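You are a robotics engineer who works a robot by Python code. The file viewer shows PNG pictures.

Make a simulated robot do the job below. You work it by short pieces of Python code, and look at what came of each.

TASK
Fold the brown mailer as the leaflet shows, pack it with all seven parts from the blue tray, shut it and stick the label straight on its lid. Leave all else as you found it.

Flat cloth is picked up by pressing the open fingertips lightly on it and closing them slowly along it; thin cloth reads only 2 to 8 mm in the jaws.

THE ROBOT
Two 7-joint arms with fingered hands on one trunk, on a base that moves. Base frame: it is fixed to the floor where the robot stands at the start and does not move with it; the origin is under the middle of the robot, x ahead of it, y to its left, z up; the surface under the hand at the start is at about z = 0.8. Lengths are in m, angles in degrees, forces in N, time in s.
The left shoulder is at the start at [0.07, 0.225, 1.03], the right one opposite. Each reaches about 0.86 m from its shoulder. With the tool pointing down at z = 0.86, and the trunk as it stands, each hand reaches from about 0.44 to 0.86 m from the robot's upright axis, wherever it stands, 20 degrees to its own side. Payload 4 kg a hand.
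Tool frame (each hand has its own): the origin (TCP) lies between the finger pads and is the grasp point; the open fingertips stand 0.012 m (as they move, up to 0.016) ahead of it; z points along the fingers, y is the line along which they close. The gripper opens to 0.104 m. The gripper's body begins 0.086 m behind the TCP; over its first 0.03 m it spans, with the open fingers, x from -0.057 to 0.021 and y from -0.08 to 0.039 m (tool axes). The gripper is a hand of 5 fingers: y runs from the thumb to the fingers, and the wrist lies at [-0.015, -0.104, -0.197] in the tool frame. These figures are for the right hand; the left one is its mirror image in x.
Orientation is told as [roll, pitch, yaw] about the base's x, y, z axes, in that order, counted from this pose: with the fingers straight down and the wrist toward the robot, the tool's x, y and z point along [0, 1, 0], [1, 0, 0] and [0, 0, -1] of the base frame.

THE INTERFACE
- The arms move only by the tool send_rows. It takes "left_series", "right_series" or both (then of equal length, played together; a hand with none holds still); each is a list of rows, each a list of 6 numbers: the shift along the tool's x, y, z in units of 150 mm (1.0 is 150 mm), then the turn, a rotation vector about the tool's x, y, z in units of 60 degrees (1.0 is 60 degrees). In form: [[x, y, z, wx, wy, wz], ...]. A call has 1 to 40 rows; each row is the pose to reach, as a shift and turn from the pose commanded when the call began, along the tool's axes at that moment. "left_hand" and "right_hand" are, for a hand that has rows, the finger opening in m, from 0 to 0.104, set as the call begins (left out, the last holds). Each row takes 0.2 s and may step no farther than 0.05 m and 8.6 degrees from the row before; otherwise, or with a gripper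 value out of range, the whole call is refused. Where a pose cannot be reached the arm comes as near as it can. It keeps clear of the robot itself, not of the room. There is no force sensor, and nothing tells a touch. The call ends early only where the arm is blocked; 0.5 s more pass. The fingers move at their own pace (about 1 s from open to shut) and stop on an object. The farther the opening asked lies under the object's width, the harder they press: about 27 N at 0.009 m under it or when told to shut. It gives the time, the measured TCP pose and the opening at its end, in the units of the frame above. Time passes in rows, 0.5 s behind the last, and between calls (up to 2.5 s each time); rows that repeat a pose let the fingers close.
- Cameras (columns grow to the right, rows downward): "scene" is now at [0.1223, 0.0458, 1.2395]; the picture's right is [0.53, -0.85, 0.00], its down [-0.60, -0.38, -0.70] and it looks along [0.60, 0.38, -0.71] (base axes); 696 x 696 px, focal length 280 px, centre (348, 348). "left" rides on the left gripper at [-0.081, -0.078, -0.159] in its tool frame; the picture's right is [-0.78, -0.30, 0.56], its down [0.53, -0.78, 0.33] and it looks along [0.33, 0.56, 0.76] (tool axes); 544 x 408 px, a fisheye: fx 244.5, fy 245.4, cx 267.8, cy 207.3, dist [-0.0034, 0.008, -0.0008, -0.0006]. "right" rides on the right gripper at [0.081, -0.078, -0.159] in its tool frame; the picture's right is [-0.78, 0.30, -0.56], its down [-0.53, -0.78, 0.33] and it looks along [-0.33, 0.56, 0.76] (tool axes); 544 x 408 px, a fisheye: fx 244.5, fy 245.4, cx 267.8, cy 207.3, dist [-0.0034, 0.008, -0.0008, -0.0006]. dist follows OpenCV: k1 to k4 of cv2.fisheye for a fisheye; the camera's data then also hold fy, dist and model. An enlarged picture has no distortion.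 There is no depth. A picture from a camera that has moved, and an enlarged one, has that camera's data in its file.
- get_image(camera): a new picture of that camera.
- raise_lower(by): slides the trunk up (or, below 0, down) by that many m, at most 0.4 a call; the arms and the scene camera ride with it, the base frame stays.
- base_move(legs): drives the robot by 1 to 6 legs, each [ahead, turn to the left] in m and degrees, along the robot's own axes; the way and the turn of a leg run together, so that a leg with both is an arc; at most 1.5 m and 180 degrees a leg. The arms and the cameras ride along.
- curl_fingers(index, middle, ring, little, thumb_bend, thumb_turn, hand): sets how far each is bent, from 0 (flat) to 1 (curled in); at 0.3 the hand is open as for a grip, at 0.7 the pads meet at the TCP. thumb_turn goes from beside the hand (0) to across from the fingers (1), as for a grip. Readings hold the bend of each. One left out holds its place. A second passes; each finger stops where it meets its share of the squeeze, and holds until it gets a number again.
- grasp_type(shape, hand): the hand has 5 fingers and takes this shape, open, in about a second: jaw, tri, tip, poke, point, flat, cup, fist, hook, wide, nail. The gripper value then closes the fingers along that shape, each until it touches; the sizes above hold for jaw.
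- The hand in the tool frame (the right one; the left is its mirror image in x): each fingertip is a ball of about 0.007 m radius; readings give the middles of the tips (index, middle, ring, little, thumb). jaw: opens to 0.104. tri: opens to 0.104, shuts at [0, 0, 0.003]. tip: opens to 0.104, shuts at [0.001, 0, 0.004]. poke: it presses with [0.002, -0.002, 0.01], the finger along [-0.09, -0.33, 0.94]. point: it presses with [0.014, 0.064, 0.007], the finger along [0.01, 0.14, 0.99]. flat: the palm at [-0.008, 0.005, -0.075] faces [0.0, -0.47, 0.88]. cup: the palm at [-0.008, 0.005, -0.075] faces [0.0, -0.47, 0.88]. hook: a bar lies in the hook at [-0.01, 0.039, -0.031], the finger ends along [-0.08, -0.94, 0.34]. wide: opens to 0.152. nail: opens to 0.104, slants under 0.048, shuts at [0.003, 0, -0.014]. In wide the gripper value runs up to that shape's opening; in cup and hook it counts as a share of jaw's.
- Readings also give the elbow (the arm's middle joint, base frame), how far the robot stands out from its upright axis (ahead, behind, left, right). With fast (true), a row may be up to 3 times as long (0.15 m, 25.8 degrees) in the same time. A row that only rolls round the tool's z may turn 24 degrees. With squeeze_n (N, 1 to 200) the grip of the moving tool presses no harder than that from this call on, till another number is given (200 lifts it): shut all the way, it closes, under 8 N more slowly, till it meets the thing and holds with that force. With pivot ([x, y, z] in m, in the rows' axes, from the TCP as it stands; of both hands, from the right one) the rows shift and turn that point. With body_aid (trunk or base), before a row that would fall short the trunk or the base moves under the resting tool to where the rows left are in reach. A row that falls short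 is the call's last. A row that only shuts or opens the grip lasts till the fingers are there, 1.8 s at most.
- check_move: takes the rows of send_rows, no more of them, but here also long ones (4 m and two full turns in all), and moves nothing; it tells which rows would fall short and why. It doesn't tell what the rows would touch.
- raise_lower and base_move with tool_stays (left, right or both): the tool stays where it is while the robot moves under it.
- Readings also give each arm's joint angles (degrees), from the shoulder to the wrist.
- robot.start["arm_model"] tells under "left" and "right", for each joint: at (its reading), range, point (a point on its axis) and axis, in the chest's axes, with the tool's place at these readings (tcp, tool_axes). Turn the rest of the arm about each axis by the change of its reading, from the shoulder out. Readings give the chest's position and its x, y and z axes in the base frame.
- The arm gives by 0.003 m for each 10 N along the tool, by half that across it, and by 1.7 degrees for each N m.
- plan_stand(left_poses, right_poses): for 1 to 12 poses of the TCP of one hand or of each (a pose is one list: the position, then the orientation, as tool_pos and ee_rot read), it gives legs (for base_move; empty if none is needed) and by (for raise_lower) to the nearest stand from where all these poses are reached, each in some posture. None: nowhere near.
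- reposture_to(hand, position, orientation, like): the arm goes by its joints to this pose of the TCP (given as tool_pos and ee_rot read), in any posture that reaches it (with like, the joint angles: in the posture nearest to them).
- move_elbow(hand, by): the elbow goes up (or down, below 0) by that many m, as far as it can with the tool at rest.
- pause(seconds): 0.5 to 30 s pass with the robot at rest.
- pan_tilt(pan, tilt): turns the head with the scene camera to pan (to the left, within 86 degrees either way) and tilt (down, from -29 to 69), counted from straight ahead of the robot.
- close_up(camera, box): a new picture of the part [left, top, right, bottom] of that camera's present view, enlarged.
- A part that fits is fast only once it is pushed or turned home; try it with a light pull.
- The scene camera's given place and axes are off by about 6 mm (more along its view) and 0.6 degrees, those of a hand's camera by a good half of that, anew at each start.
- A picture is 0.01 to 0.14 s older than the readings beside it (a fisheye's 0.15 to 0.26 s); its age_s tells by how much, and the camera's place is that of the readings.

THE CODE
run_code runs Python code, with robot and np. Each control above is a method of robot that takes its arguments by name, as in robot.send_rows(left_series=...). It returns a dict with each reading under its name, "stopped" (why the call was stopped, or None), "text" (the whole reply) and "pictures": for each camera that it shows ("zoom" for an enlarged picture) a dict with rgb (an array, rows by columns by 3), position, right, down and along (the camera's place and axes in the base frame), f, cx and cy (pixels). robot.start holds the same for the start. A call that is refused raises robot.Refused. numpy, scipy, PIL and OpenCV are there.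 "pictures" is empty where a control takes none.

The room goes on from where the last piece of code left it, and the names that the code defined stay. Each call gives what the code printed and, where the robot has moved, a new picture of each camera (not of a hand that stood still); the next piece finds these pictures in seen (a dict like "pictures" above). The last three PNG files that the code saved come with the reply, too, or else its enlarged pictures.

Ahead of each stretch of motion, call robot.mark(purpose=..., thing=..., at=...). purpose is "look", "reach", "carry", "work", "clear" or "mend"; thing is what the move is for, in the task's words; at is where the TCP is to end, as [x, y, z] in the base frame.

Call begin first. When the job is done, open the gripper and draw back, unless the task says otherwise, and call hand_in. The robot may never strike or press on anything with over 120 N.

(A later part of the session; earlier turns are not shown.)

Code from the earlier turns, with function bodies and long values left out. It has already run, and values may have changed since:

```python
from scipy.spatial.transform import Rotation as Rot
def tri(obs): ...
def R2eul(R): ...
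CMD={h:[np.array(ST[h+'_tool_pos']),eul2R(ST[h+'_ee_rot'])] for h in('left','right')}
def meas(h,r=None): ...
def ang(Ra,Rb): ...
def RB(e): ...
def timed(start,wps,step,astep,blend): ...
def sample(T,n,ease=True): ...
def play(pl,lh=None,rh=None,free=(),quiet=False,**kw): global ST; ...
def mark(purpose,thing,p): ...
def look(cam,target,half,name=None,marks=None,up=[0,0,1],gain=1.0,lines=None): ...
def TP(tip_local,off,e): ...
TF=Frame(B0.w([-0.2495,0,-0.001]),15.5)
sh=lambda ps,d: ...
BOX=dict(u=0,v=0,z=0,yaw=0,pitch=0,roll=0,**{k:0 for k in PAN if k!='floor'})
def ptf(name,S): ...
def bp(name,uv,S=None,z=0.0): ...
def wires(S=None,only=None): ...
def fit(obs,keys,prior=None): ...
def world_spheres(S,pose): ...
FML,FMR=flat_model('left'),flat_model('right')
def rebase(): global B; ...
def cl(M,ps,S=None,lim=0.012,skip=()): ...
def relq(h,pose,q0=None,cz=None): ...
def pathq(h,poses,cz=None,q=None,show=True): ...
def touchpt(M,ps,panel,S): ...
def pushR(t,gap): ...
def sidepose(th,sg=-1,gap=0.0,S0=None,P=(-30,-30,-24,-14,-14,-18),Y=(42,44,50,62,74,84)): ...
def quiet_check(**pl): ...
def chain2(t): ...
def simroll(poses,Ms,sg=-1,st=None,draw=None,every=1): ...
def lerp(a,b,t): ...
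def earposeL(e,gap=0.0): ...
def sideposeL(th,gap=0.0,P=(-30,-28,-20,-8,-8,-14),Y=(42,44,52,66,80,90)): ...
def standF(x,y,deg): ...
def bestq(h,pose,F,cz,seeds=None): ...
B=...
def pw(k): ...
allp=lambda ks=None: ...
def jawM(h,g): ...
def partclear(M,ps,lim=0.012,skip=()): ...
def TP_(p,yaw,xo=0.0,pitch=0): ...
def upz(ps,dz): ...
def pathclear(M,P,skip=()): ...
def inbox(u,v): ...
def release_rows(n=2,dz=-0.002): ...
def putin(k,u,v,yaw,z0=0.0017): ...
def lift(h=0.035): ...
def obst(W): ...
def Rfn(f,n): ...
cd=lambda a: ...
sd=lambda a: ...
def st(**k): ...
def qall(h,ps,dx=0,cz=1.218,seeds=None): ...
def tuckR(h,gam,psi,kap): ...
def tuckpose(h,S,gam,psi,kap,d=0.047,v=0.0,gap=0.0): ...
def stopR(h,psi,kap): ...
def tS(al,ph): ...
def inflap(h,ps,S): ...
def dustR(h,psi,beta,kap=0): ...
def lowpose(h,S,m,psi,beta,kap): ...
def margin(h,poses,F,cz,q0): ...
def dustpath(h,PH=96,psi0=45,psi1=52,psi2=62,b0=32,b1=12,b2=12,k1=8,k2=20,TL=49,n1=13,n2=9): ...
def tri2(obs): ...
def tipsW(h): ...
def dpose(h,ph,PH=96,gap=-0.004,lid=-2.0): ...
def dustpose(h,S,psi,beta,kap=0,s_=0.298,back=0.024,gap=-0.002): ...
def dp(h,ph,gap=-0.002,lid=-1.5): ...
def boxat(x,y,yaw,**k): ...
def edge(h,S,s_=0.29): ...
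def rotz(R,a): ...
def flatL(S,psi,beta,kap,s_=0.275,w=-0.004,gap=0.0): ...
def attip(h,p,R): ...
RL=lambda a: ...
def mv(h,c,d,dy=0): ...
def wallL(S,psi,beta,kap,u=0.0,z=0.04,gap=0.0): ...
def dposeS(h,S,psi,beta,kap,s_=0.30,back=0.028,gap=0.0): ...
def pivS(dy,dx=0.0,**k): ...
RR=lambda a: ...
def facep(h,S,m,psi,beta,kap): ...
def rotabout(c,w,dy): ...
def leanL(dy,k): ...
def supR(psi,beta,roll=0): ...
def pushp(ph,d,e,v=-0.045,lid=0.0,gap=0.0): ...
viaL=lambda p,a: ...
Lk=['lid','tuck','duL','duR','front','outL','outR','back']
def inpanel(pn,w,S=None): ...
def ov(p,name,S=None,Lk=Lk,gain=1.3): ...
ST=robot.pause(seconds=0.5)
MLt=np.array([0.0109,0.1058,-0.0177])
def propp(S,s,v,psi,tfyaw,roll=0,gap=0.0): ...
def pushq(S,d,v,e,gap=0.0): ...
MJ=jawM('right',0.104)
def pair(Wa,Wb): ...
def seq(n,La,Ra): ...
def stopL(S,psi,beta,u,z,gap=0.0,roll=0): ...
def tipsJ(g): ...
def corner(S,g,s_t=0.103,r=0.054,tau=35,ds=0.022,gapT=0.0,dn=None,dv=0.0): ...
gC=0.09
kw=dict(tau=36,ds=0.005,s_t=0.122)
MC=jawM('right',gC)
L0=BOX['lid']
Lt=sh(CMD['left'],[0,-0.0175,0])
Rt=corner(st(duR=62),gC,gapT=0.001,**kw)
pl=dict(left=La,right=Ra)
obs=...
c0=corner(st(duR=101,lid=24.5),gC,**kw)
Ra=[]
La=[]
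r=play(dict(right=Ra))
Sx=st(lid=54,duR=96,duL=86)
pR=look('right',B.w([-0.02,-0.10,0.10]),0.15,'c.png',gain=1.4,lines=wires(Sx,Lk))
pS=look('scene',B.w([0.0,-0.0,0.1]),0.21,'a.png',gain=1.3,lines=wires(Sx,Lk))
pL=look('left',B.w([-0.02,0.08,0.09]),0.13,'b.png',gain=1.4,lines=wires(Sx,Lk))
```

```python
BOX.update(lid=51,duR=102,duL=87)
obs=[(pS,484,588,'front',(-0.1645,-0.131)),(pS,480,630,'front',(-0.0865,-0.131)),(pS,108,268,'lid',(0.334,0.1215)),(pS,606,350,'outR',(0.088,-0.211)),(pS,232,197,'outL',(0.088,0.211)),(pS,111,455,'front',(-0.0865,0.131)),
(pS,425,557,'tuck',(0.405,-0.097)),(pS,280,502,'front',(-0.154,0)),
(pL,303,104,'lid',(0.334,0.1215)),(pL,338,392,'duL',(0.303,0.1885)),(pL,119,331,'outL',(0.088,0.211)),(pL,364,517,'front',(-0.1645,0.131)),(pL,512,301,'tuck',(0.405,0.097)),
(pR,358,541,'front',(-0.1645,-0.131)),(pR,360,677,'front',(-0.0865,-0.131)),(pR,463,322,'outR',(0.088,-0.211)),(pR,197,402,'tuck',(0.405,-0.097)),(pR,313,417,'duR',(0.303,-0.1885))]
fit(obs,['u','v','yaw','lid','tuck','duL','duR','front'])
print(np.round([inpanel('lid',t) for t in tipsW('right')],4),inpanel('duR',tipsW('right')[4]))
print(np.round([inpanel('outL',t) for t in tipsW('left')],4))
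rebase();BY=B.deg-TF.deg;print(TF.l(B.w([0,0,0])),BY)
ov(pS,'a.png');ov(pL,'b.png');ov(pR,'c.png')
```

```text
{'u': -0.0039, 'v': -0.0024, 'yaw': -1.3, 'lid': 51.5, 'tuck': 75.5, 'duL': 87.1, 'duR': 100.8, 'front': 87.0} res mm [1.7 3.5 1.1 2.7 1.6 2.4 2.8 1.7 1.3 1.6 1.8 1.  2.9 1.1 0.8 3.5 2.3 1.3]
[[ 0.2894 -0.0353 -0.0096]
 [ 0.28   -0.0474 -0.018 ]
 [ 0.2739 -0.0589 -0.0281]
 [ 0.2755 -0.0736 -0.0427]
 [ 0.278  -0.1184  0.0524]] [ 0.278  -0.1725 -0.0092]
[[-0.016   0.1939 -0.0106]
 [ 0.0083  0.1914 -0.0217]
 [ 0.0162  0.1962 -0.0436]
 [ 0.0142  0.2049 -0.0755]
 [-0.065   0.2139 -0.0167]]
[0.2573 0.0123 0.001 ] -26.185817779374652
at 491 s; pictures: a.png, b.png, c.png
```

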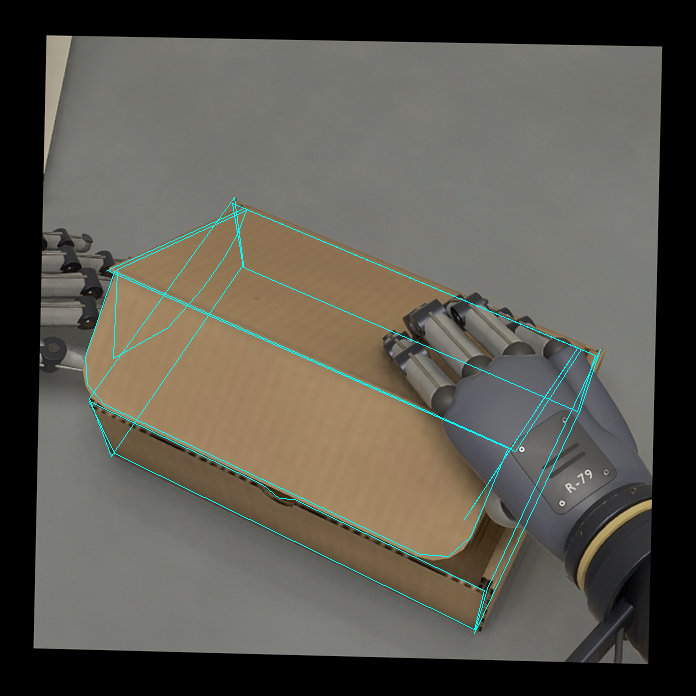

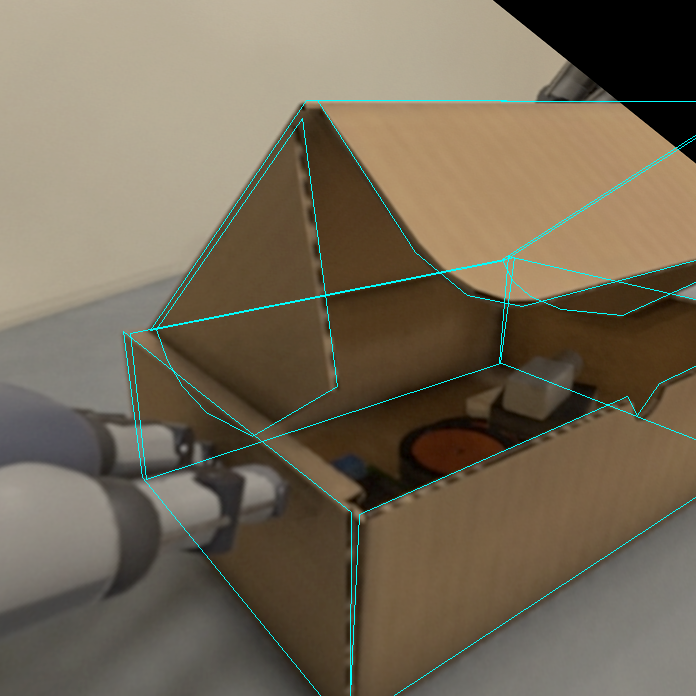

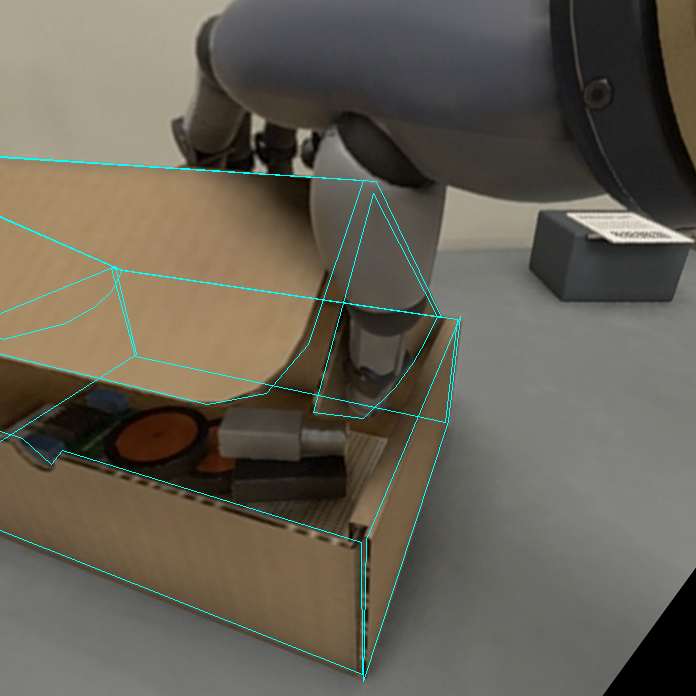

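```python
Ji,Jt=tipsJ(0.104)
def rear(S,e,v=0.0,gapI=0.0,gapT=0.0):
    R=rotz(RB(e),S['yaw']);Rb_,tb=ptf('back',S);Rl,tl=ptf('lid',S);Rf,tf_=ptf('floor',S);Rr=B.R.T@R
    A=np.array([Rb_[:,2],Rl[:,2],Rf[:,1]]);b=np.array([-0.0016-0.0095-gapI+Rb_[:,2]@(tb-Rr@Ji),-0.0016-0.0095-gapT+Rl[:,2]@(tl-Rr@Jt),v+Rf[:,1]@(tf_-Rr@Ji)])
    return (B.w(np.linalg.solve(A,b)),R)
for cz in(1.311,1.25):
  for e in([0,40,0],[0,40,15],[0,40,30],[10,40,20],[0,34,15]):
    S=st(lid=60,tuck=100,duR=87);p=rear(S,e,v=-0.0)
    q,er,mg,P=relq('right',p,[60,30,-70,80,70,-70,60],cz)
    print(cz,e,q.round().astype(int),round(er,3),cl(MJ,p,S,0.012),B.l(p[0]+p[1]@Ji).round(3),inpanel('lid',p[0]+p[1]@Jt,S).round(3),P[3].round(2))
def tuckL(S,d,v,psi,beta,gap=0.0):
    R=rotz(supR(psi,beta),S['yaw']);return (bp('tuck',(0.334+d,v),S,-0.0016-0.0085-gap)[0]-R@MLt,R)
for psi,beta in((12,22),(22,22),(30,22)):
  for lid,t,d in((58,76,0.045),(60,104,0.045),(72,100,0.034)):
    S=st(lid=lid,tuck=t,duR=87);p=tuckL(S,d,-0.02,psi,beta);q,er,mg,P=relq('left',p)
    print(psi,beta,lid,t,q.round().astype(int),round(er,3),cl(FML,p,S,0.015),touchpt(FML,p,'tuck',S),B.l(p[0]+p[1]@MLt).round(3),bp('tuck',(0.405,0),S,-0.0016)[0].round(3)*0+B.l(bp('tuck',(0.405,0),S,-0.0016)[0]).round(3),B.l(bp('front',(-0.1645,0),S)[0]).round(4))
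```

```text
1.311 [0, 40, 0] [ 66  14 -85  65  72 -80  78] 0.0 {'back': -1, 'lid': -1} [ 0.094 -0.     0.053] [ 0.259 -0.006 -0.011] [ 0.02 -0.31  0.38]
1.311 [0, 40, 15] [ 66  13 -86  63  72 -80  61] 0.0 {'back': 0, 'lid': -1} [ 0.095 -0.     0.051] [ 0.254 -0.029 -0.011] [ 0.02 -0.31  0.38]
1.311 [0, 40, 30] [ 66  12 -86  60  72 -80  45] 0.0 {'back': 0, 'lid': -1} [0.095 0.    0.045] [ 0.242 -0.05  -0.011] [ 0.01 -0.3   0.38]
1.311 [10, 40, 20] [ 62  18 -81  67  72 -75  60] 0.0 {'back': -1, 'lid': -1} [ 0.095 -0.     0.05 ] [ 0.252 -0.037 -0.011] [ 0.02 -0.34  0.37]
1.311 [0, 34, 15] [ 66  16 -87  72  67 -79  69] 0.0 {'back': 0, 'lid': -1} [0.094 0.    0.065] [ 0.263 -0.031 -0.011] [ 0.02 -0.33  0.38]
1.25 [0, 40, 0] [ 74  16 -89  71  79 -82  81] 0.0 {'back': -1, 'lid': -1} [ 0.094 -0.     0.053] [ 0.259 -0.006 -0.011] [ 0.04 -0.32  0.36]
1.25 [0, 40, 15] [ 74  16 -89  70  80 -82  65] 0.0 {'back': 0, 'lid': -1} [ 0.095 -0.     0.051] [ 0.254 -0.029 -0.011] [ 0.04 -0.32  0.36]
1.25 [0, 40, 30] [ 74  15 -89  67  79 -83  49] 0.0 {'back': 0, 'lid': -1} [0.095 0.    0.045] [ 0.242 -0.05  -0.011] [ 0.03 -0.31  0.36]
1.25 [10, 40, 20] [ 70  21 -84  74  79 -78  64] 0.0 {'back': -1, 'lid': -1} [ 0.095 -0.     0.05 ] [ 0.252 -0.037 -0.011] [ 0.04 -0.35  0.34]
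1.25 [0, 34, 15] [ 75  18 -91  78  74 -81  72] 0.0 {'back': 0, 'lid': -1} [0.094 0.    0.065] [ 0.263 -0.031 -0.011] [ 0.04 -0.33  0.37]
12 22 58 76 [ -32    2   -2  131 -140   62  128] 0.0 {'tuck': -1} (19, [0.376, -0.021]) [-0.102 -0.02   0.135] [-0.113  0.     0.11 ] [-0.0898 -0.      0.0771]
12 22 60 104 [ -29    2   -3  126 -140   60  127] 0.0 {'tuck': -2} (41, [0.375, 0.003]) [-0.086 -0.02   0.114] [-0.084  0.     0.087] [-0.0898 -0.      0.0771]
12 22 72 100 [ -30    3   -4  122 -137   56  124] 0.0 {'front': 5, 'tuck': -3} (41, [0.364, 0.003]) [-0.092 -0.02   0.09 ] [-0.087  0.     0.052] [-0.0898 -0.      0.0771]
22 22 58 76 [ -26    2   -6  136 -153   76  139] 0.0 {'tuck': -1} (19, [0.377, -0.021]) [-0.102 -0.02   0.135] [-0.113  0.     0.11 ] [-0.0898 -0.      0.0771]
22 22 60 104 [ -24    2   -7  131 -153   73  139] 0.0 {'tuck': -3} (41, [0.374, 0.002]) [-0.086 -0.02   0.114] [-0.084  0.     0.087] [-0.0898 -0.      0.0771]
22 22 72 100 [ -26    2   -6  127 -152   69  135] 0.0 {'front': 5, 'tuck': -3} (41, [0.364, 0.002]) [-0.092 -0.02   0.09 ] [-0.087  0.     0.052] [-0.0898 -0.      0.0771]
30 22 58 76 [ -19    5  -12  138 -160   88  150] 0.0 {'tuck': -1} (19, [0.377, -0.021]) [-0.102 -0.02   0.135] [-0.113  0.     0.11 ] [-0.0898 -0.      0.0771]
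30 22 60 104 [ -18    5  -13  133 -161   84  149] 0.0 {'tuck': -3} (41, [0.373, 0.002]) [-0.086 -0.02   0.114] [-0.084  0.     0.087] [-0.0898 -0.      0.0771]
30 22 72 100 [ -21    4  -11  130 -160   80  145] 0.0 {'front': 4, 'tuck': -4} (41, [0.363, 0.002]) [-0.092 -0.02   0.09 ] [-0.087  0.     0.052] [-0.0898 -0.      0.0771]
at 491 s; pictures: none, as the robot has not moved
```

```python
def rotline(ps,pt,ax,a):
    Q=Rot.from_rotvec(np.radians(a)*np.array(ax)/np.linalg.norm(ax)).as_matrix();return (pt+Q@(ps[0]-pt),Q@ps[1])
hinge=bp('lid',(0.165,0),BOX,-0.0008)[0];vax=B.R[:,1]
sax=B.R@ptf('lid',BOX)[0][:,0]
ip=CMD['right'][0]+CMD['right'][1]@tipsJ(gC)[0]
A=[]
for a,th in((5,0.5),(11,2.5),(17,5.5),(22,9),(25,12)):
    p=rotline(CMD['right'],ip,sax,a);p=rotline(p,hinge,-vax,th);A.append(p)
    S=st(lid=BOX['lid']+th,duR=87);print(a,th,cl(MC,p,S,0.012),inpanel('lid',p[0]+p[1]@tipsJ(gC)[1],S).round(3),inpanel('lid',p[0]+p[1]@tipsJ(gC)[0],S).round(3),R2eul(B.R.T@p[1]).round())
```

```text
5 0.5 {'lid': -4, 'tuck': 5, 'duR': -6} [ 0.279 -0.126  0.049] [ 0.288 -0.037 -0.007] [-16. -30.  71.]
11 2.5 {'lid': -4, 'tuck': 10, 'duR': 0} [ 0.279 -0.131  0.039] [ 0.288 -0.037 -0.007] [-20. -26.  77.]
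17 5.5 {'lid': -4, 'duR': 4} [ 0.279 -0.135  0.029] [ 0.288 -0.037 -0.007] [-24. -22.  82.]
22 9 {'lid': -4, 'duR': 8} [ 0.279 -0.138  0.02 ] [ 0.288 -0.037 -0.007] [-28. -18.  85.]
25 12 {'lid': -4, 'duR': 9} [ 0.279 -0.139  0.015] [ 0.288 -0.037 -0.007] [-32. -15.  88.]
at 491 s; pictures: none, as the robot has not moved
```

```python
eR=[6,40,18];vR=-0.005
nl=-(ptf('lid',BOX)[0][:,2])
W4=rear(st(lid=58),eR,v=vR,gapI=0.005)
W3=rear(st(lid=36),eR,v=vR,gapI=0.014,gapT=0.012)
W1=sh(CMD['right'],np.array([0,-0.022,0])+0.012*nl)
W2=sh((W1[0],lerp(W1,W3,0.22)[1]),[0.03,-0.008,0.085])
W25=sh((lerp(W2,W3,0.55)[0],lerp(W2,W3,0.55)[1]),[0,0,0.035])
Tp=tuckL(st(lid=58,tuck=76),0.045,-0.028,18,22,gap=0.028)
X1=sh(CMD['left'],[-0.008,0.018,0.008])
X2=TP([-0.125,0.14,0.125],MLt,lerp(CMD['left'],Tp,0.45)[1])
X3=TP([-0.16,0.04,0.15],MLt,lerp(CMD['left'],Tp,0.85)[1])
TR=timed(CMD['right'],[W1,W2,W25,W3,W4],0.03,7.2,0.02);n=int(np.ceil(TR[2][-1]))+2;print(n)
pl=dict(right=sample(TR,n),left=[tuple(CMD['left'])]*2+sample(timed(CMD['left'],[X1,X2,X3,Tp],0.03,7,0.04),n-2))
for i,(a,b) in enumerate(zip(pl['left'],pl['right'])):
    print(i,[cl(FML,a,st(lid=l,duR=86),0.012) for l in(38,55)],[cl(MJ,b,st(lid=l,duR=86),0.008) for l in(36,44,52)],pair(world_spheres(FML,a),world_spheres(MJ,b))[0])
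o=pathq('left',pl['left'][::2]);o=pathq('right',pl['right'][::2])
print(quiet_check(**pl))
```

```text
18
0 [{'feL': 2, 'beL': 11, 'outL': -1, 'spL': 5, 'inL': 6}, {'feL': 2, 'beL': 11, 'duL': 9, 'outL': -1, 'spL': 5, 'inL': 6}] [{'lid': -13, 'tuck': -18, 'duR': -11}, {'lid': -8, 'tuck': -8, 'duR': -1}, {'lid': 8, 'tuck': 8, 'duR': 5}] 0.195
1 [{'feL': 2, 'beL': 11, 'outL': -1, 'spL': 5, 'inL': 6}, {'feL': 2, 'beL': 11, 'duL': 9, 'outL': -1, 'spL': 5, 'inL': 6}] [{'lid': -3, 'tuck': 0, 'duR': 6}, {}, {}] 0.215
2 [{'outL': 9}, {'outL': 9}] [{}, {}, {}] 0.237
3 [{'outL': 9, 'spL': 9}, {'outL': 9, 'spL': 9}] [{}, {}, {}] 0.253
4 [{'outL': 9, 'spL': 9}, {'outL': 9, 'spL': 9}] [{}, {}, {}] 0.259
5 [{}, {}] [{}, {}, {}] 0.255
6 [{}, {}] [{'lid': 3, 'tuck': 7, 'duR': 5}, {}, {}] 0.253
7 [{}, {}] [{'lid': 0, 'tuck': 1, 'duR': 4}, {}, {}] 0.254
8 [{}, {}] [{'lid': 6, 'tuck': 6}, {}, {}] 0.254
9 [{}, {}] [{}, {}, {}] 0.249
10 [{}, {}] [{}, {}, {}] 0.23
11 [{}, {}] [{}, {}, {}] 0.21
12 [{}, {}] [{}, {}, {}] 0.193
13 [{}, {}] [{}, {}, {}] 0.178
14 [{}, {}] [{}, {}, {}] 0.162
15 [{}, {}] [{'lid': -8}, {'lid': 7}, {}] 0.141
16 [{}, {}] [{'back': 6, 'lid': -7}, {'back': 6, 'lid': -8}, {'back': 6, 'lid': 2}] 0.127
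17 [{}, {}] [{'back': 5, 'lid': -8}, {'back': 5, 'lid': -7}, {'back': 5, 'lid': -7}] 0.121
[ 34  48 -57  78 -81  45 113] er 0.000 mg 58 elbow [-0.45  0.28  0.32]
[ 34  49 -57  78 -79  46 112] er 0.000 mg 59 elbow [-0.45  0.29  0.33]
[ 30  58 -57  90 -79  40 118] er 0.000 mg 53 elbow [-0.5   0.3   0.35]
[ 25  67 -58 102 -80  32 124] er 0.000 mg 41 elbow [-0.54  0.31  0.39]
[ 21  76 -60 113 -84  23 132] er 0.000 mg 30 elbow [-0.57  0.32  0.43]
[  13   80  -58  124 -111   17  160] er 0.000 mg 11 elbow [-0.59  0.31  0.44]
[ -29   61  -12  132 -126   34  162] er 0.000 mg 9 elbow [-0.65  0.25  0.36]
[ -33   36   -5  138 -135   54  154] er 0.000 mg 5 elbow [-0.67  0.13  0.27]
[ -32   16   -7  140 -146   65  147] er 0.000 mg 4 elbow [-0.65  0.03  0.23]
[ 16  48 -68 124 -38 -41  66] er 0.000 mg 19 elbow [-0.11 -0.57  0.29]
[ 26  52 -67 133 -13 -52  58] er 0.000 mg 10 elbow [-0.07 -0.57  0.32]
[ 38  49 -63 135  12 -67  54] er 0.000 mg 8 elbow [-0.04 -0.54  0.34]
[ 45  42 -62 128  27 -78  56] er 0.000 mg 15 elbow [-0.01 -0.5   0.34]
[ 52  36 -62 119  39 -85  59] er 0.000 mg 25 elbow [ 0.   -0.45  0.35]
[ 57  31 -64 106  49 -89  62] er 0.000 mg 26 elbow [ 0.02 -0.42  0.36]
[ 60  25 -67  91  58 -89  63] er 0.000 mg 26 elbow [ 0.02 -0.38  0.37]
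[ 63  19 -70  73  67 -89  61] er 0.000 mg 26 elbow [ 0.02 -0.34  0.37]
[ 60  17 -74  67  66 -83  59] er 0.000 mg 32 elbow [ 0.01 -0.34  0.36]
every row is in reach
at 491 s; pictures: scene
```

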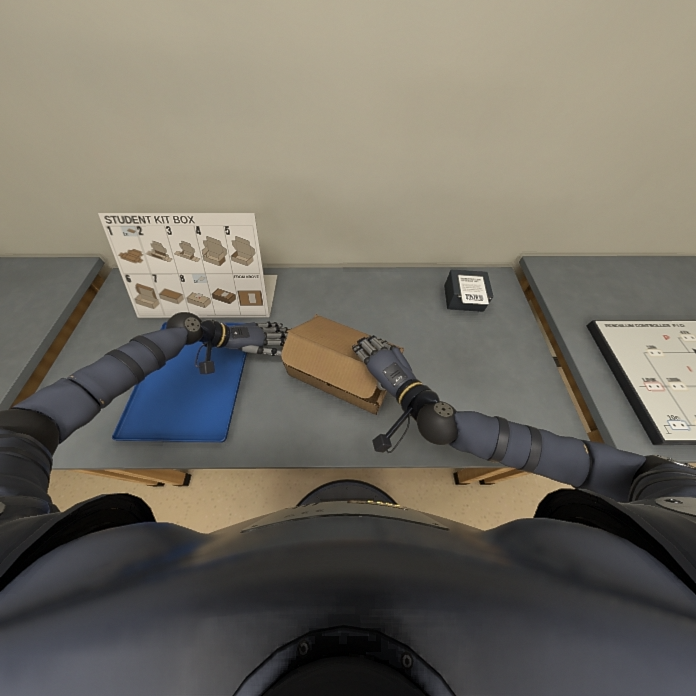

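```python
W2=sh((W1[0],lerp(W1,W3,0.22)[1]),[0.035,-0.012,0.095])
W25=sh((lerp(W2,W3,0.55)[0],lerp(W2,W3,0.55)[1]),[0,0,0.042])
TR=timed(CMD['right'],[W1,W2,W25,W3,W4],0.03,7.2,0.02);n=int(np.ceil(TR[2][-1]))+2;print(n)
for psi,beta in((2,22),):
    Tp=tuckL(st(lid=58,tuck=76),0.045,-0.028,psi,beta,gap=0.028)
    X2=TP([-0.115,0.15,0.112],MLt,lerp(CMD['left'],Tp,0.55)[1])
    X3=TP([-0.15,0.05,0.14],MLt,lerp(CMD['left'],Tp,0.9)[1])
    pl=dict(right=sample(TR,n),left=[tuple(CMD['left'])]*2+sample(timed(CMD['left'],[X1,X2,X3,Tp],0.03,7,0.04),n-2))
    for i,(a,b) in enumerate(zip(pl['left'],pl['right'])):
        print(i,[cl(FML,a,st(lid=l,duR=86),0.012) for l in(38,55)],[cl(MJ,b,st(lid=l,duR=86),0.008) for l in(36,44,52)],pair(world_spheres(FML,a),world_spheres(MJ,b))[0])
    ex=[tuckL(st(lid=l,tuck=t),d,-0.028,psi,beta) for l,t,d in((58,76,0.045),(60,104,0.045),(72,100,0.034))]
    o=pathq('left',pl['left'][::2]+ex)
    print(cl(FML,ex[0],st(lid=58,tuck=76)),cl(FML,ex[1],st(lid=60,tuck=104)),cl(FML,ex[2],st(lid=72,tuck=100)),touchpt(FML,ex[0],'tuck',st(lid=58,tuck=76)))
print(quiet_check(**pl))
```

```text
18
0 [{'feL': 2, 'beL': 11, 'outL': -1, 'spL': 5, 'inL': 6}, {'feL': 2, 'beL': 11, 'duL': 9, 'outL': -1, 'spL': 5, 'inL': 6}] [{'lid': -13, 'tuck': -19, 'duR': -11}, {'lid': -8, 'tuck': -8, 'duR': -1}, {'lid': 8, 'tuck': 8, 'duR': 5}] 0.195
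1 [{'feL': 2, 'beL': 11, 'outL': -1, 'spL': 5, 'inL': 6}, {'feL': 2, 'beL': 11, 'duL': 9, 'outL': -1, 'spL': 5, 'inL': 6}] [{'lid': -3, 'tuck': 1, 'duR': 7}, {}, {}] 0.216
2 [{'feL': 12, 'outL': 9}, {'feL': 12, 'outL': 9}] [{}, {}, {}] 0.239
3 [{'outL': 10, 'spL': 10}, {'outL': 10, 'spL': 10}] [{}, {}, {}] 0.258
4 [{'outL': 10, 'spL': 10}, {'outL': 10, 'spL': 10}] [{}, {}, {}] 0.272
5 [{'outL': 11, 'spL': 11}, {'outL': 11, 'spL': 11}] [{}, {}, {}] 0.27
6 [{}, {}] [{}, {}, {}] 0.269
7 [{}, {}] [{}, {}, {}] 0.268
8 [{}, {}] [{}, {}, {}] 0.264
9 [{}, {'tuck': 9}] [{}, {}, {}] 0.257
10 [{}, {'tuck': 11}] [{}, {}, {}] 0.236
11 [{}, {}] [{}, {}, {}] 0.214
12 [{}, {}] [{}, {}, {}] 0.193
13 [{}, {}] [{}, {}, {}] 0.174
14 [{}, {}] [{}, {}, {}] 0.156
15 [{}, {}] [{'lid': -7}, {'lid': 8}, {}] 0.136
16 [{}, {}] [{'back': 6, 'lid': -7}, {'back': 6, 'lid': -8}, {'back': 6, 'lid': 2}] 0.125
17 [{}, {}] [{'back': 5, 'lid': -8}, {'back': 5, 'lid': -7}, {'back': 5, 'lid': -7}] 0.121
[ 34  48 -57  78 -81  45 113] er 0.000 mg 58 elbow [-0.45  0.28  0.32]
[ 34  49 -57  78 -79  45 112] er 0.000 mg 59 elbow [-0.45  0.29  0.33]
[ 26  58 -55  89 -74  37 112] er 0.000 mg 55 elbow [-0.51  0.3   0.35]
[ 16  66 -52  99 -67  27 108] er 0.000 mg 45 elbow [-0.55  0.3   0.37]
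[  3  71 -46 108 -55  17  98] er 0.000 mg 36 elbow [-0.59  0.3   0.39]
[ -6  72 -43 116 -51   7  92] er 0.000 mg 28 elbow [-0.61  0.29  0.4 ]
[-13  70 -43 122 -51  -2  88] er 0.000 mg 22 elbow [-0.62  0.28  0.39]
[ -3  68 -59 126 -50 -13  85] er 0.000 mg 17 elbow [-0.6   0.29  0.37]
[  4  63 -68 128 -42 -21  76] er 0.000 mg 15 elbow [-0.58  0.28  0.35]
[  7  58 -70 124 -38 -22  72] er 0.000 mg 20 elbow [-0.56  0.27  0.32]
[  8  54 -69 119 -38 -19  72] er 0.000 mg 25 elbow [-0.55  0.26  0.31]
[  3  51 -65 114 -44 -16  75] er 0.000 mg 29 elbow [-0.56  0.24  0.29]
{'tuck': 0} {'tuck': -2} {'front': 6, 'tuck': -3} (19, [0.376, -0.029])
every row is in reach
at 491 s; pictures: scene
```

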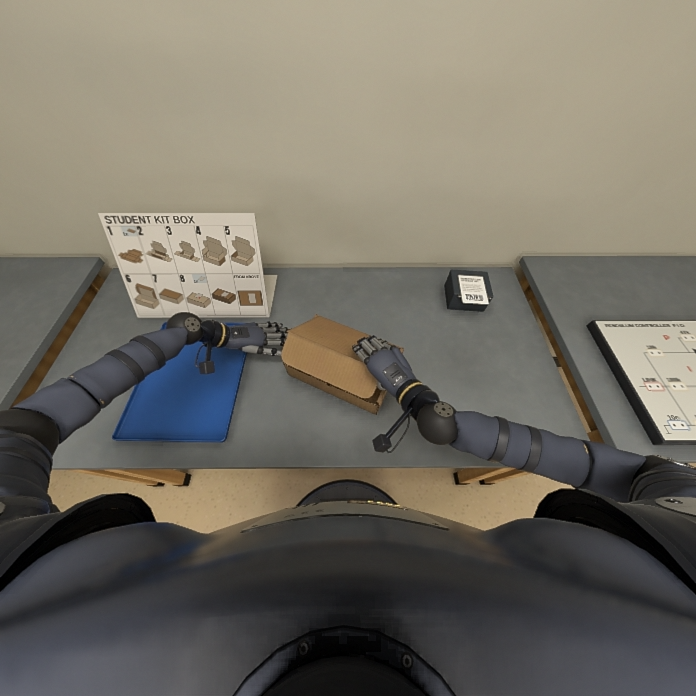

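```python
X2=sh(X2,[-0.008,0.006,0]);X3=sh(X3,[-0.01,0,0])
Rs=sample(TR,n);Rs=Rs[:-3]+[lerp(Rs[-4],Rs[-1],f) for f in(0.36,0.66,0.88,1.0)]
pl=dict(right=Rs,left=[tuple(CMD['left'])]*2+sample(timed(CMD['left'],[X1,X2,X3,Tp],0.03,7,0.04),len(Rs)-2))
mark('reach','lid and tuck flap',W4[0])
r=play(pl,rh=0.104)
Sx=st(lid=58,duR=86,duL=86,tuck=75)
pR=look('right',B.w([0.0,0.0,0.09]),0.2,'c.png',gain=1.4,lines=wires(Sx,Lk))
pS=look('scene',B.w([-0.01,-0.0,0.09]),0.19,'a.png',gain=1.3,lines=wires(Sx,Lk))
pL=look('left',B.w([-0.08,-0.04,0.09]),0.12,'b.png',gain=1.4,lines=wires(Sx,Lk))
print(r['right_fingertips'])
```

```text
right at [ 0.0604 -0.024   0.0944] err mm [0.1 0.4 3. ] deg 0.3 gap 0.0996 q [ 53  14 -61  66  56 -88  54] chest 1.310
left at [-0.2085 -0.0047  0.0925] err mm [-1.3  0.6  0.9] deg 0.4 gap 0.0 q [  2  61 -66 129 -37 -22  70] chest 1.310
[[0.0063, 0.0586, 0.0021], [-0.0102, 0.0591, 0.004], [-0.0277, 0.0587, 0.0005], [-0.0425, 0.057, -0.0195], [-0.0001, -0.0608, 0.0004]]
at 496 s; pictures: scene, right, left, c.png, a.png, b.png
```

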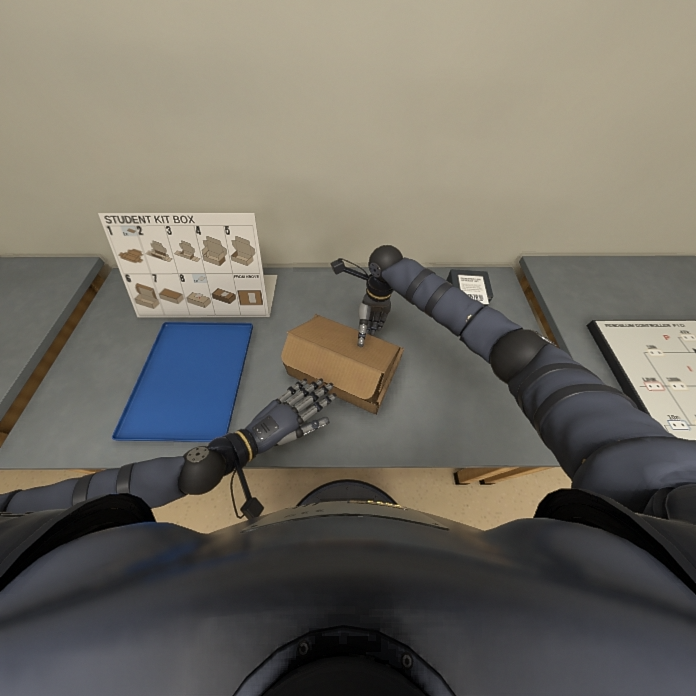

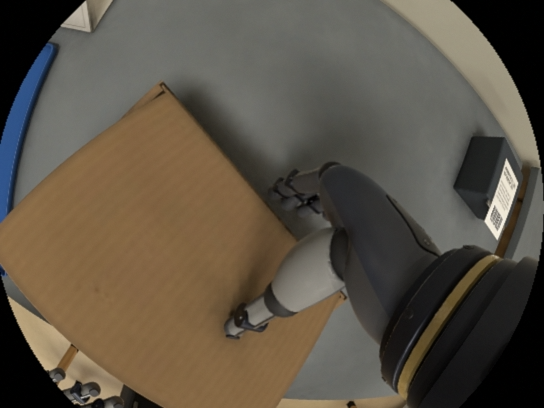

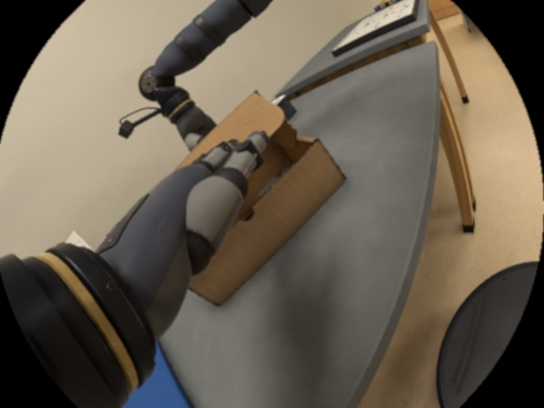

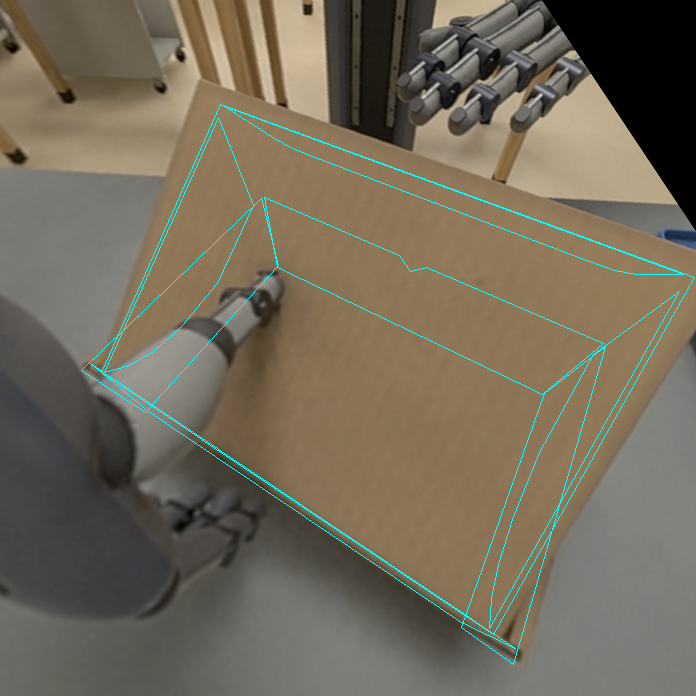

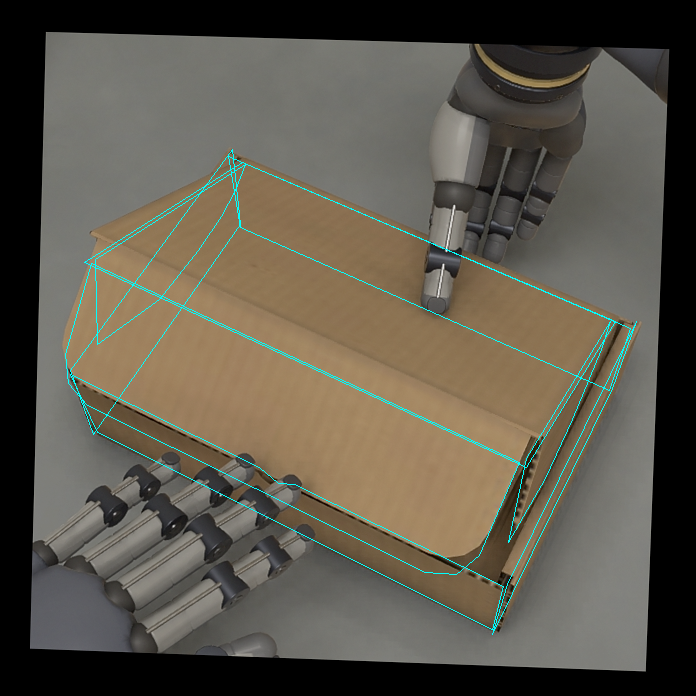

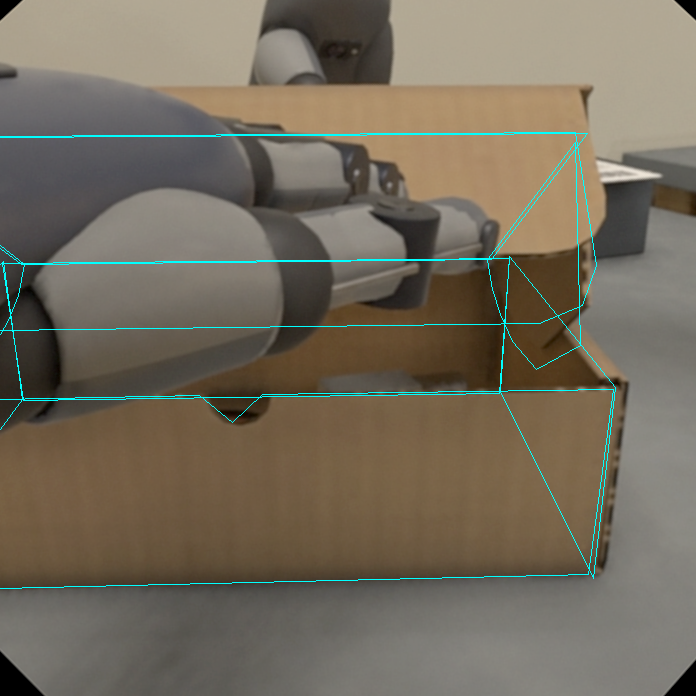

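```python
BOX.update(lid=51,duR=86,duL=86)
obs=[(pS,503,586,'front',(-0.1645,-0.131)),(pS,499,631,'front',(-0.0865,-0.131)),(pS,90,233,'lid',(0.334,0.1215)),(pS,543,439,'lid',(0.334,-0.1215)),(pS,641,325,'outR',(0.088,-0.211)),(pS,235,153,'outL',(0.088,0.211)),(pS,93,433,'front',(-0.0865,0.131)),
(pS,440,556,'tuck',(0.405,-0.097)),
(pL,593,87,'lid',(0.334,-0.1215)),(pL,588,307,'duR',(0.303,-0.1885)),(pL,621,388,'front',(-0.1645,-0.131)),(pL,598,572,'front',(-0.0865,-0.131)),(pL,238,421,'front',(-0.154,0)),(pL,555,252,'tuck',(0.405,-0.097)),
(pR,202,79,'lid',(0.334,-0.1215)),(pR,522,663,'outL',(0.088,0.211)),(pR,81,368,'outR',(0.088,-0.211))]
fit(obs,['u','v','yaw','lid','tuck','duR','front'])
print(np.round([inpanel('lid',t) for t in tipsW('right')],4)[4],np.round([inpanel('back',t) for t in tipsW('right')],4)[:3])
print(np.round([inpanel('tuck',t) for t in tipsW('left')],4),ST['left_fingertips'])
ov(pS,'a.png');ov(pL,'b.png');ov(pR,'c.png')
```

```text
{'u': -0.0011, 'v': -0.0017, 'yaw': 0.3, 'lid': 52.2, 'tuck': 73.2, 'duR': 86.7, 'front': 87.9} res mm [2.5 2.3 1.5 0.7 1.3 2.1 3.8 2.8 1.  1.  0.6 1.8 0.8 1.4 2.5 3.4 0.6]
[ 0.2512 -0.037  -0.0081] [[ 0.1421 -0.003  -0.0178]
 [ 0.1389 -0.019  -0.0208]
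 [ 0.1401 -0.0357 -0.027 ]]
[[ 0.4137 -0.0422 -0.0395]
 [ 0.3992 -0.0248 -0.0268]
 [ 0.3988 -0.0011 -0.0288]
 [ 0.4095  0.029  -0.0378]
 [ 0.4536 -0.0523 -0.0737]] [[-0.0117, 0.0965, -0.0248], [0.0117, 0.1061, -0.0188], [0.0333, 0.0979, -0.0245], [0.0558, 0.0762, -0.0355], [-0.0409, 0.0574, -0.0466]]
at 496 s; pictures: a.png, b.png, c.png
```

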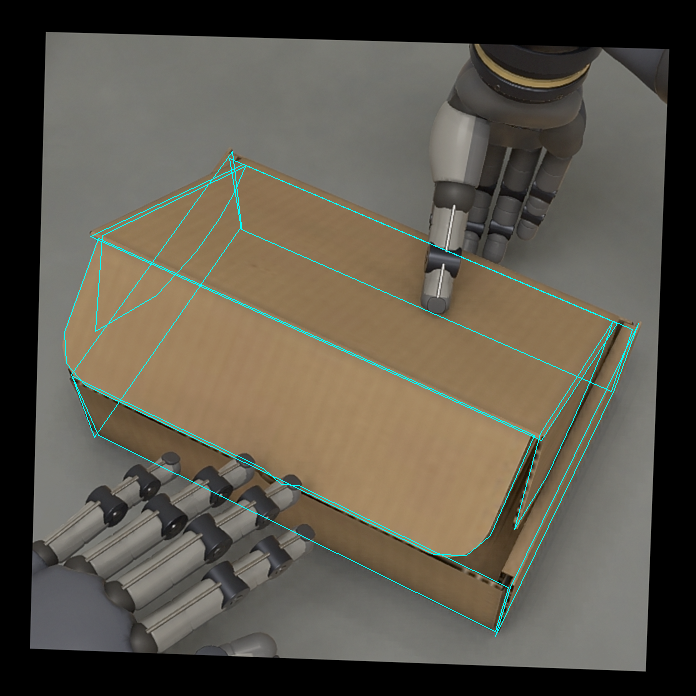

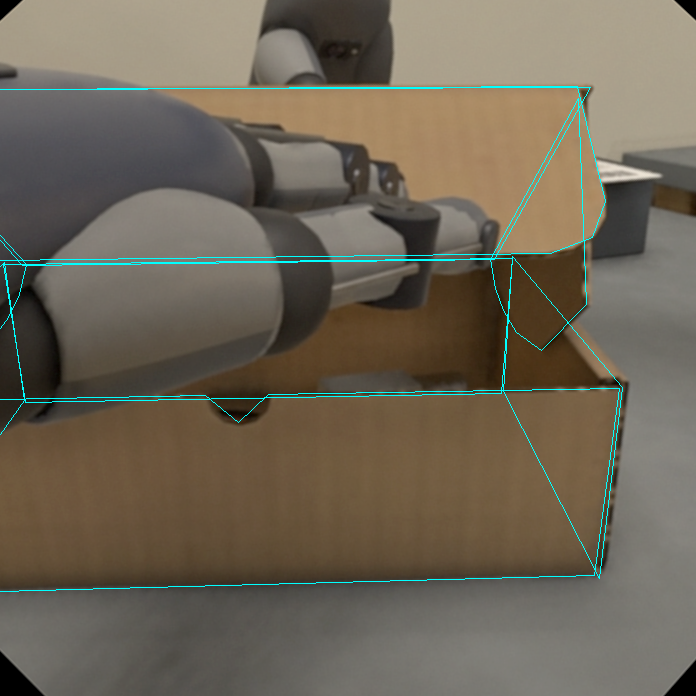

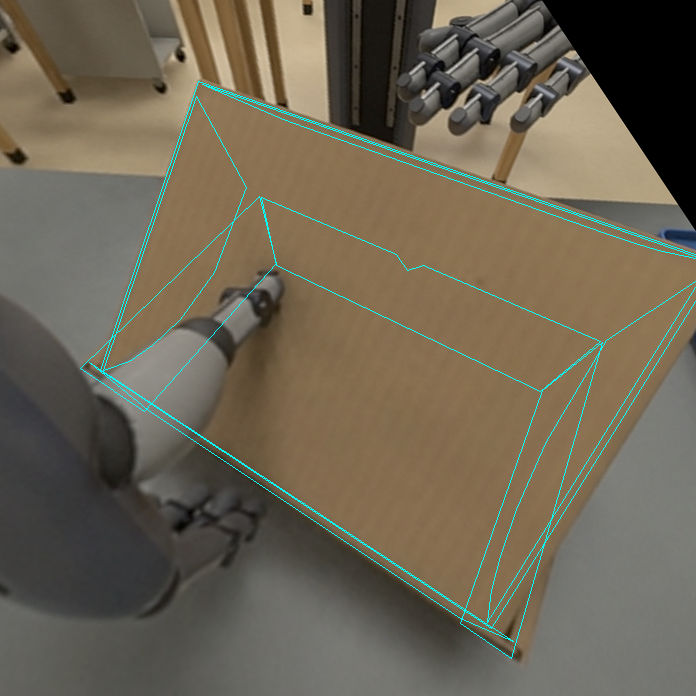

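```python
rebase();BY=B.deg-TF.deg
eR=R2eul(B.R.T@CMD['right'][1]);print(eR)
def rear2(lid,e,v,dI=0.0,dT=0.004):
    return rear(st(lid=lid),e,v=v,gapI=-0.0025-dI,gapT=-0.003-dT)
vR=-0.004
Ra=[];La=[]
Rt=rear2(58,eR,vR,0.0,0.0045)
print((B.l(Rt[0])-B.l(CMD['right'][0])).round(4))
vT=-0.024
L1=tuckL(st(lid=58,tuck=74),0.047,vT,2,22,gap=0.001)
for f in(0.3,0.65,1.0): Ra.append(lerp(CMD['right'],Rt,f));La.append(lerp(CMD['left'],L1,f*0.9))
for t in(76,83,90,96,101,105,107):
    f=(t-74)/33
    Ra.append(rear2(58,eR,vR,0.002*f,0.0045));La.append(tuckL(st(lid=58,tuck=t),0.047-0.002*f,vT,2,22,gap=-0.0005))
mark('work','tuck flap',La[-1][0])
r=play(dict(left=La,right=Ra))
print(r['right_fingertips'],r['left_fingertips'][:3])
Sx=st(lid=58,tuck=104)
pS=look('scene',B.w([-0.05,-0.0,0.09]),0.16,'a.png',gain=1.3,lines=wires(Sx,Lk))
pL=look('left',B.w([-0.085,-0.07,0.095]),0.08,'b.png',gain=1.4,lines=wires(Sx,Lk))
```

```text
[ 6.     40.     17.7414]
[-0.0084 -0.0002 -0.0044]
left at [-0.1695 -0.0001  0.0591] err mm [-2.1  1.3  2.5] deg 0.7 gap 0.0 q [  6  54 -67 120 -35 -19  68] chest 1.311
right at [ 0.0528 -0.022   0.0906] err mm [2.  1.3 2.4] deg 0.1 gap 0.1018 q [ 52  14 -61  68  55 -88  56] chest 1.311
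[[0.0058, 0.0595, 0.0024], [-0.0102, 0.0591, 0.004], [-0.0277, 0.0587, 0.0005], [-0.0425, 0.057, -0.0195], [-0.0002, -0.0591, 0.0015]] [[-0.0117, 0.0965, -0.0248], [0.0099, 0.1059, -0.0199], [0.0333, 0.0979, -0.0245]]
at 498 s; pictures: scene, right, left, a.png, b.png
```

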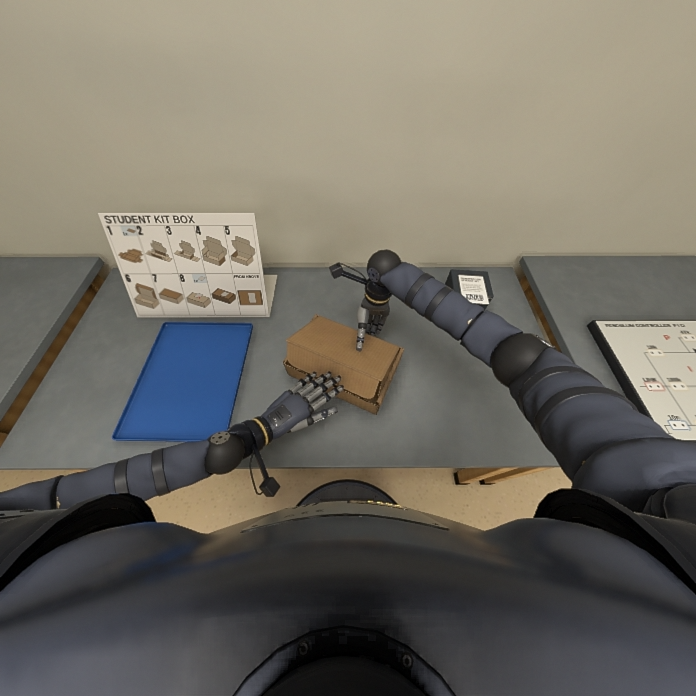

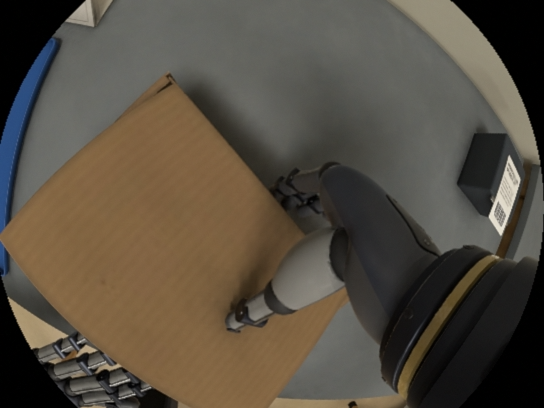

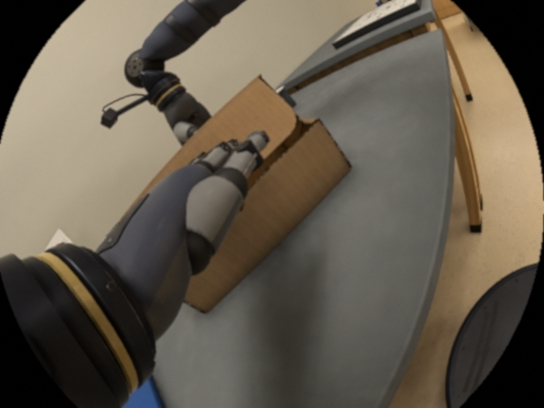

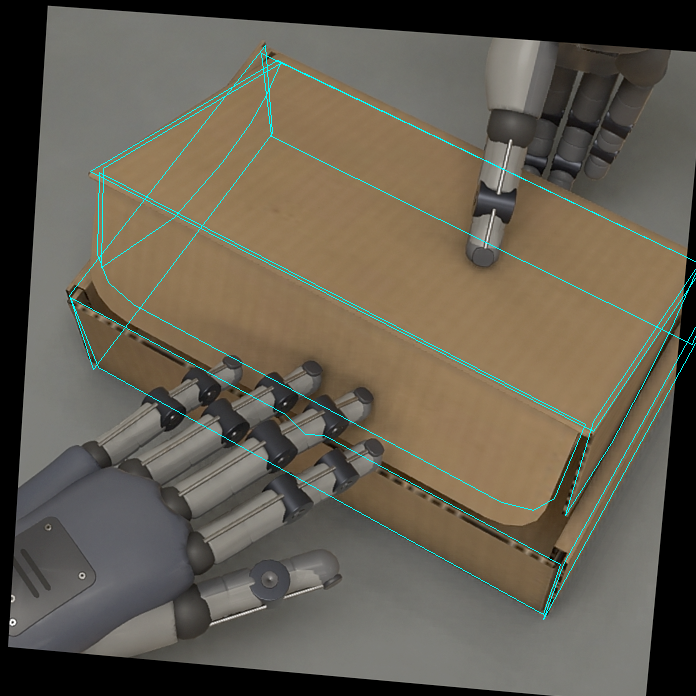

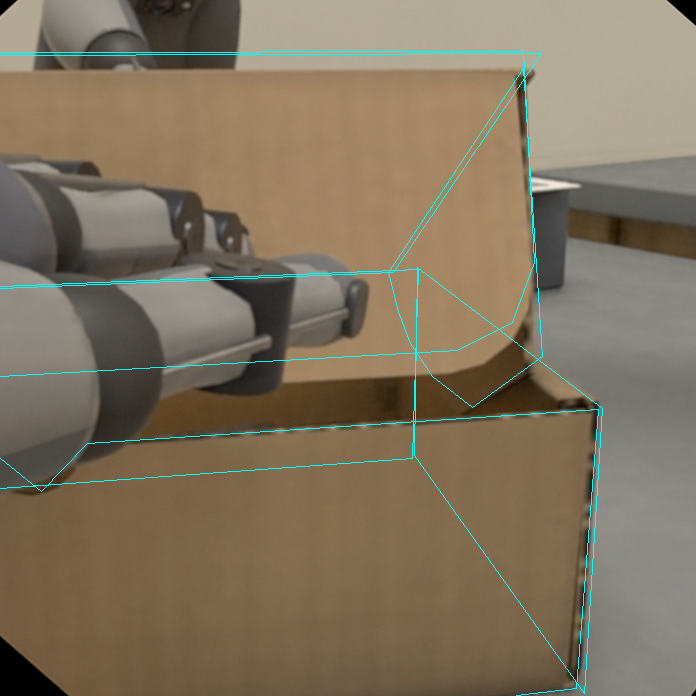

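```python
BOX.update(lid=59.5,tuck=100)
obs=[(pS,500,523,'tuck',(0.405,-0.097)),(pS,128,319,'tuck',(0.405,0.097)),(pS,89,172,'lid',(0.334,0.1215)),(pS,598,437,'lid',(0.334,-0.1215)),(pS,67,293,'front',(-0.1645,0.131)),(pS,557,563,'front',(-0.1645,-0.131)),(pS,545,614,'front',(-0.0865,-0.131)),(pS,94,369,'front',(-0.0865,0.131)),(pS,265,44,'outL',(0.088,0.211)),
(pL,535,72,'lid',(0.334,-0.1215)),(pL,445,372,'tuck',(0.405,-0.097)),(pL,592,409,'front',(-0.1645,-0.131)),(pL,572,686,'front',(-0.0865,-0.131))]
fit(obs,['u','v','yaw','lid','tuck','front'])
print('tip outer',B.l(bp('tuck',(0.405,0),BOX,-0.0016)[0]).round(4),'wall inner top',B.l(bp('front',(-0.1645,0),BOX)[0]).round(4))
print(tri([(pS,500,523),(pL,445,372)]),)
print(np.round([inpanel('lid',t) for t in tipsW('right')],4)[4],np.round([inpanel('back',t) for t in tipsW('right')],4)[:2])
print(np.round([inpanel('tuck',t) for t in tipsW('left')],4)[:3])
ov(pS,'a.png');ov(pL,'b.png')
```

```text
{'u': 0.0012, 'v': 0.0008, 'yaw': 0.1, 'lid': 59.6, 'tuck': 98.6, 'front': 87.7} res mm [4.3 1.7 2.5 3.5 2.4 1.4 1.2 2.4 0.7 1.  3.9 0.7 0.3]
tip outer [-0.0893  0.0007  0.0899] wall inner top [-0.0877  0.0007  0.0772]
(array([0.4104, 0.2521, 0.8868]), [0.0039, 0.0039])
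[ 0.2551 -0.0369 -0.0094] [[ 0.1381 -0.0036 -0.0087]
 [ 0.1357 -0.0193 -0.0111]]
[[ 0.3776 -0.0408 -0.0273]
 [ 0.3718 -0.0249 -0.0102]
 [ 0.371   0.0002 -0.0099]]
at 498 s; pictures: a.png, b.png
```

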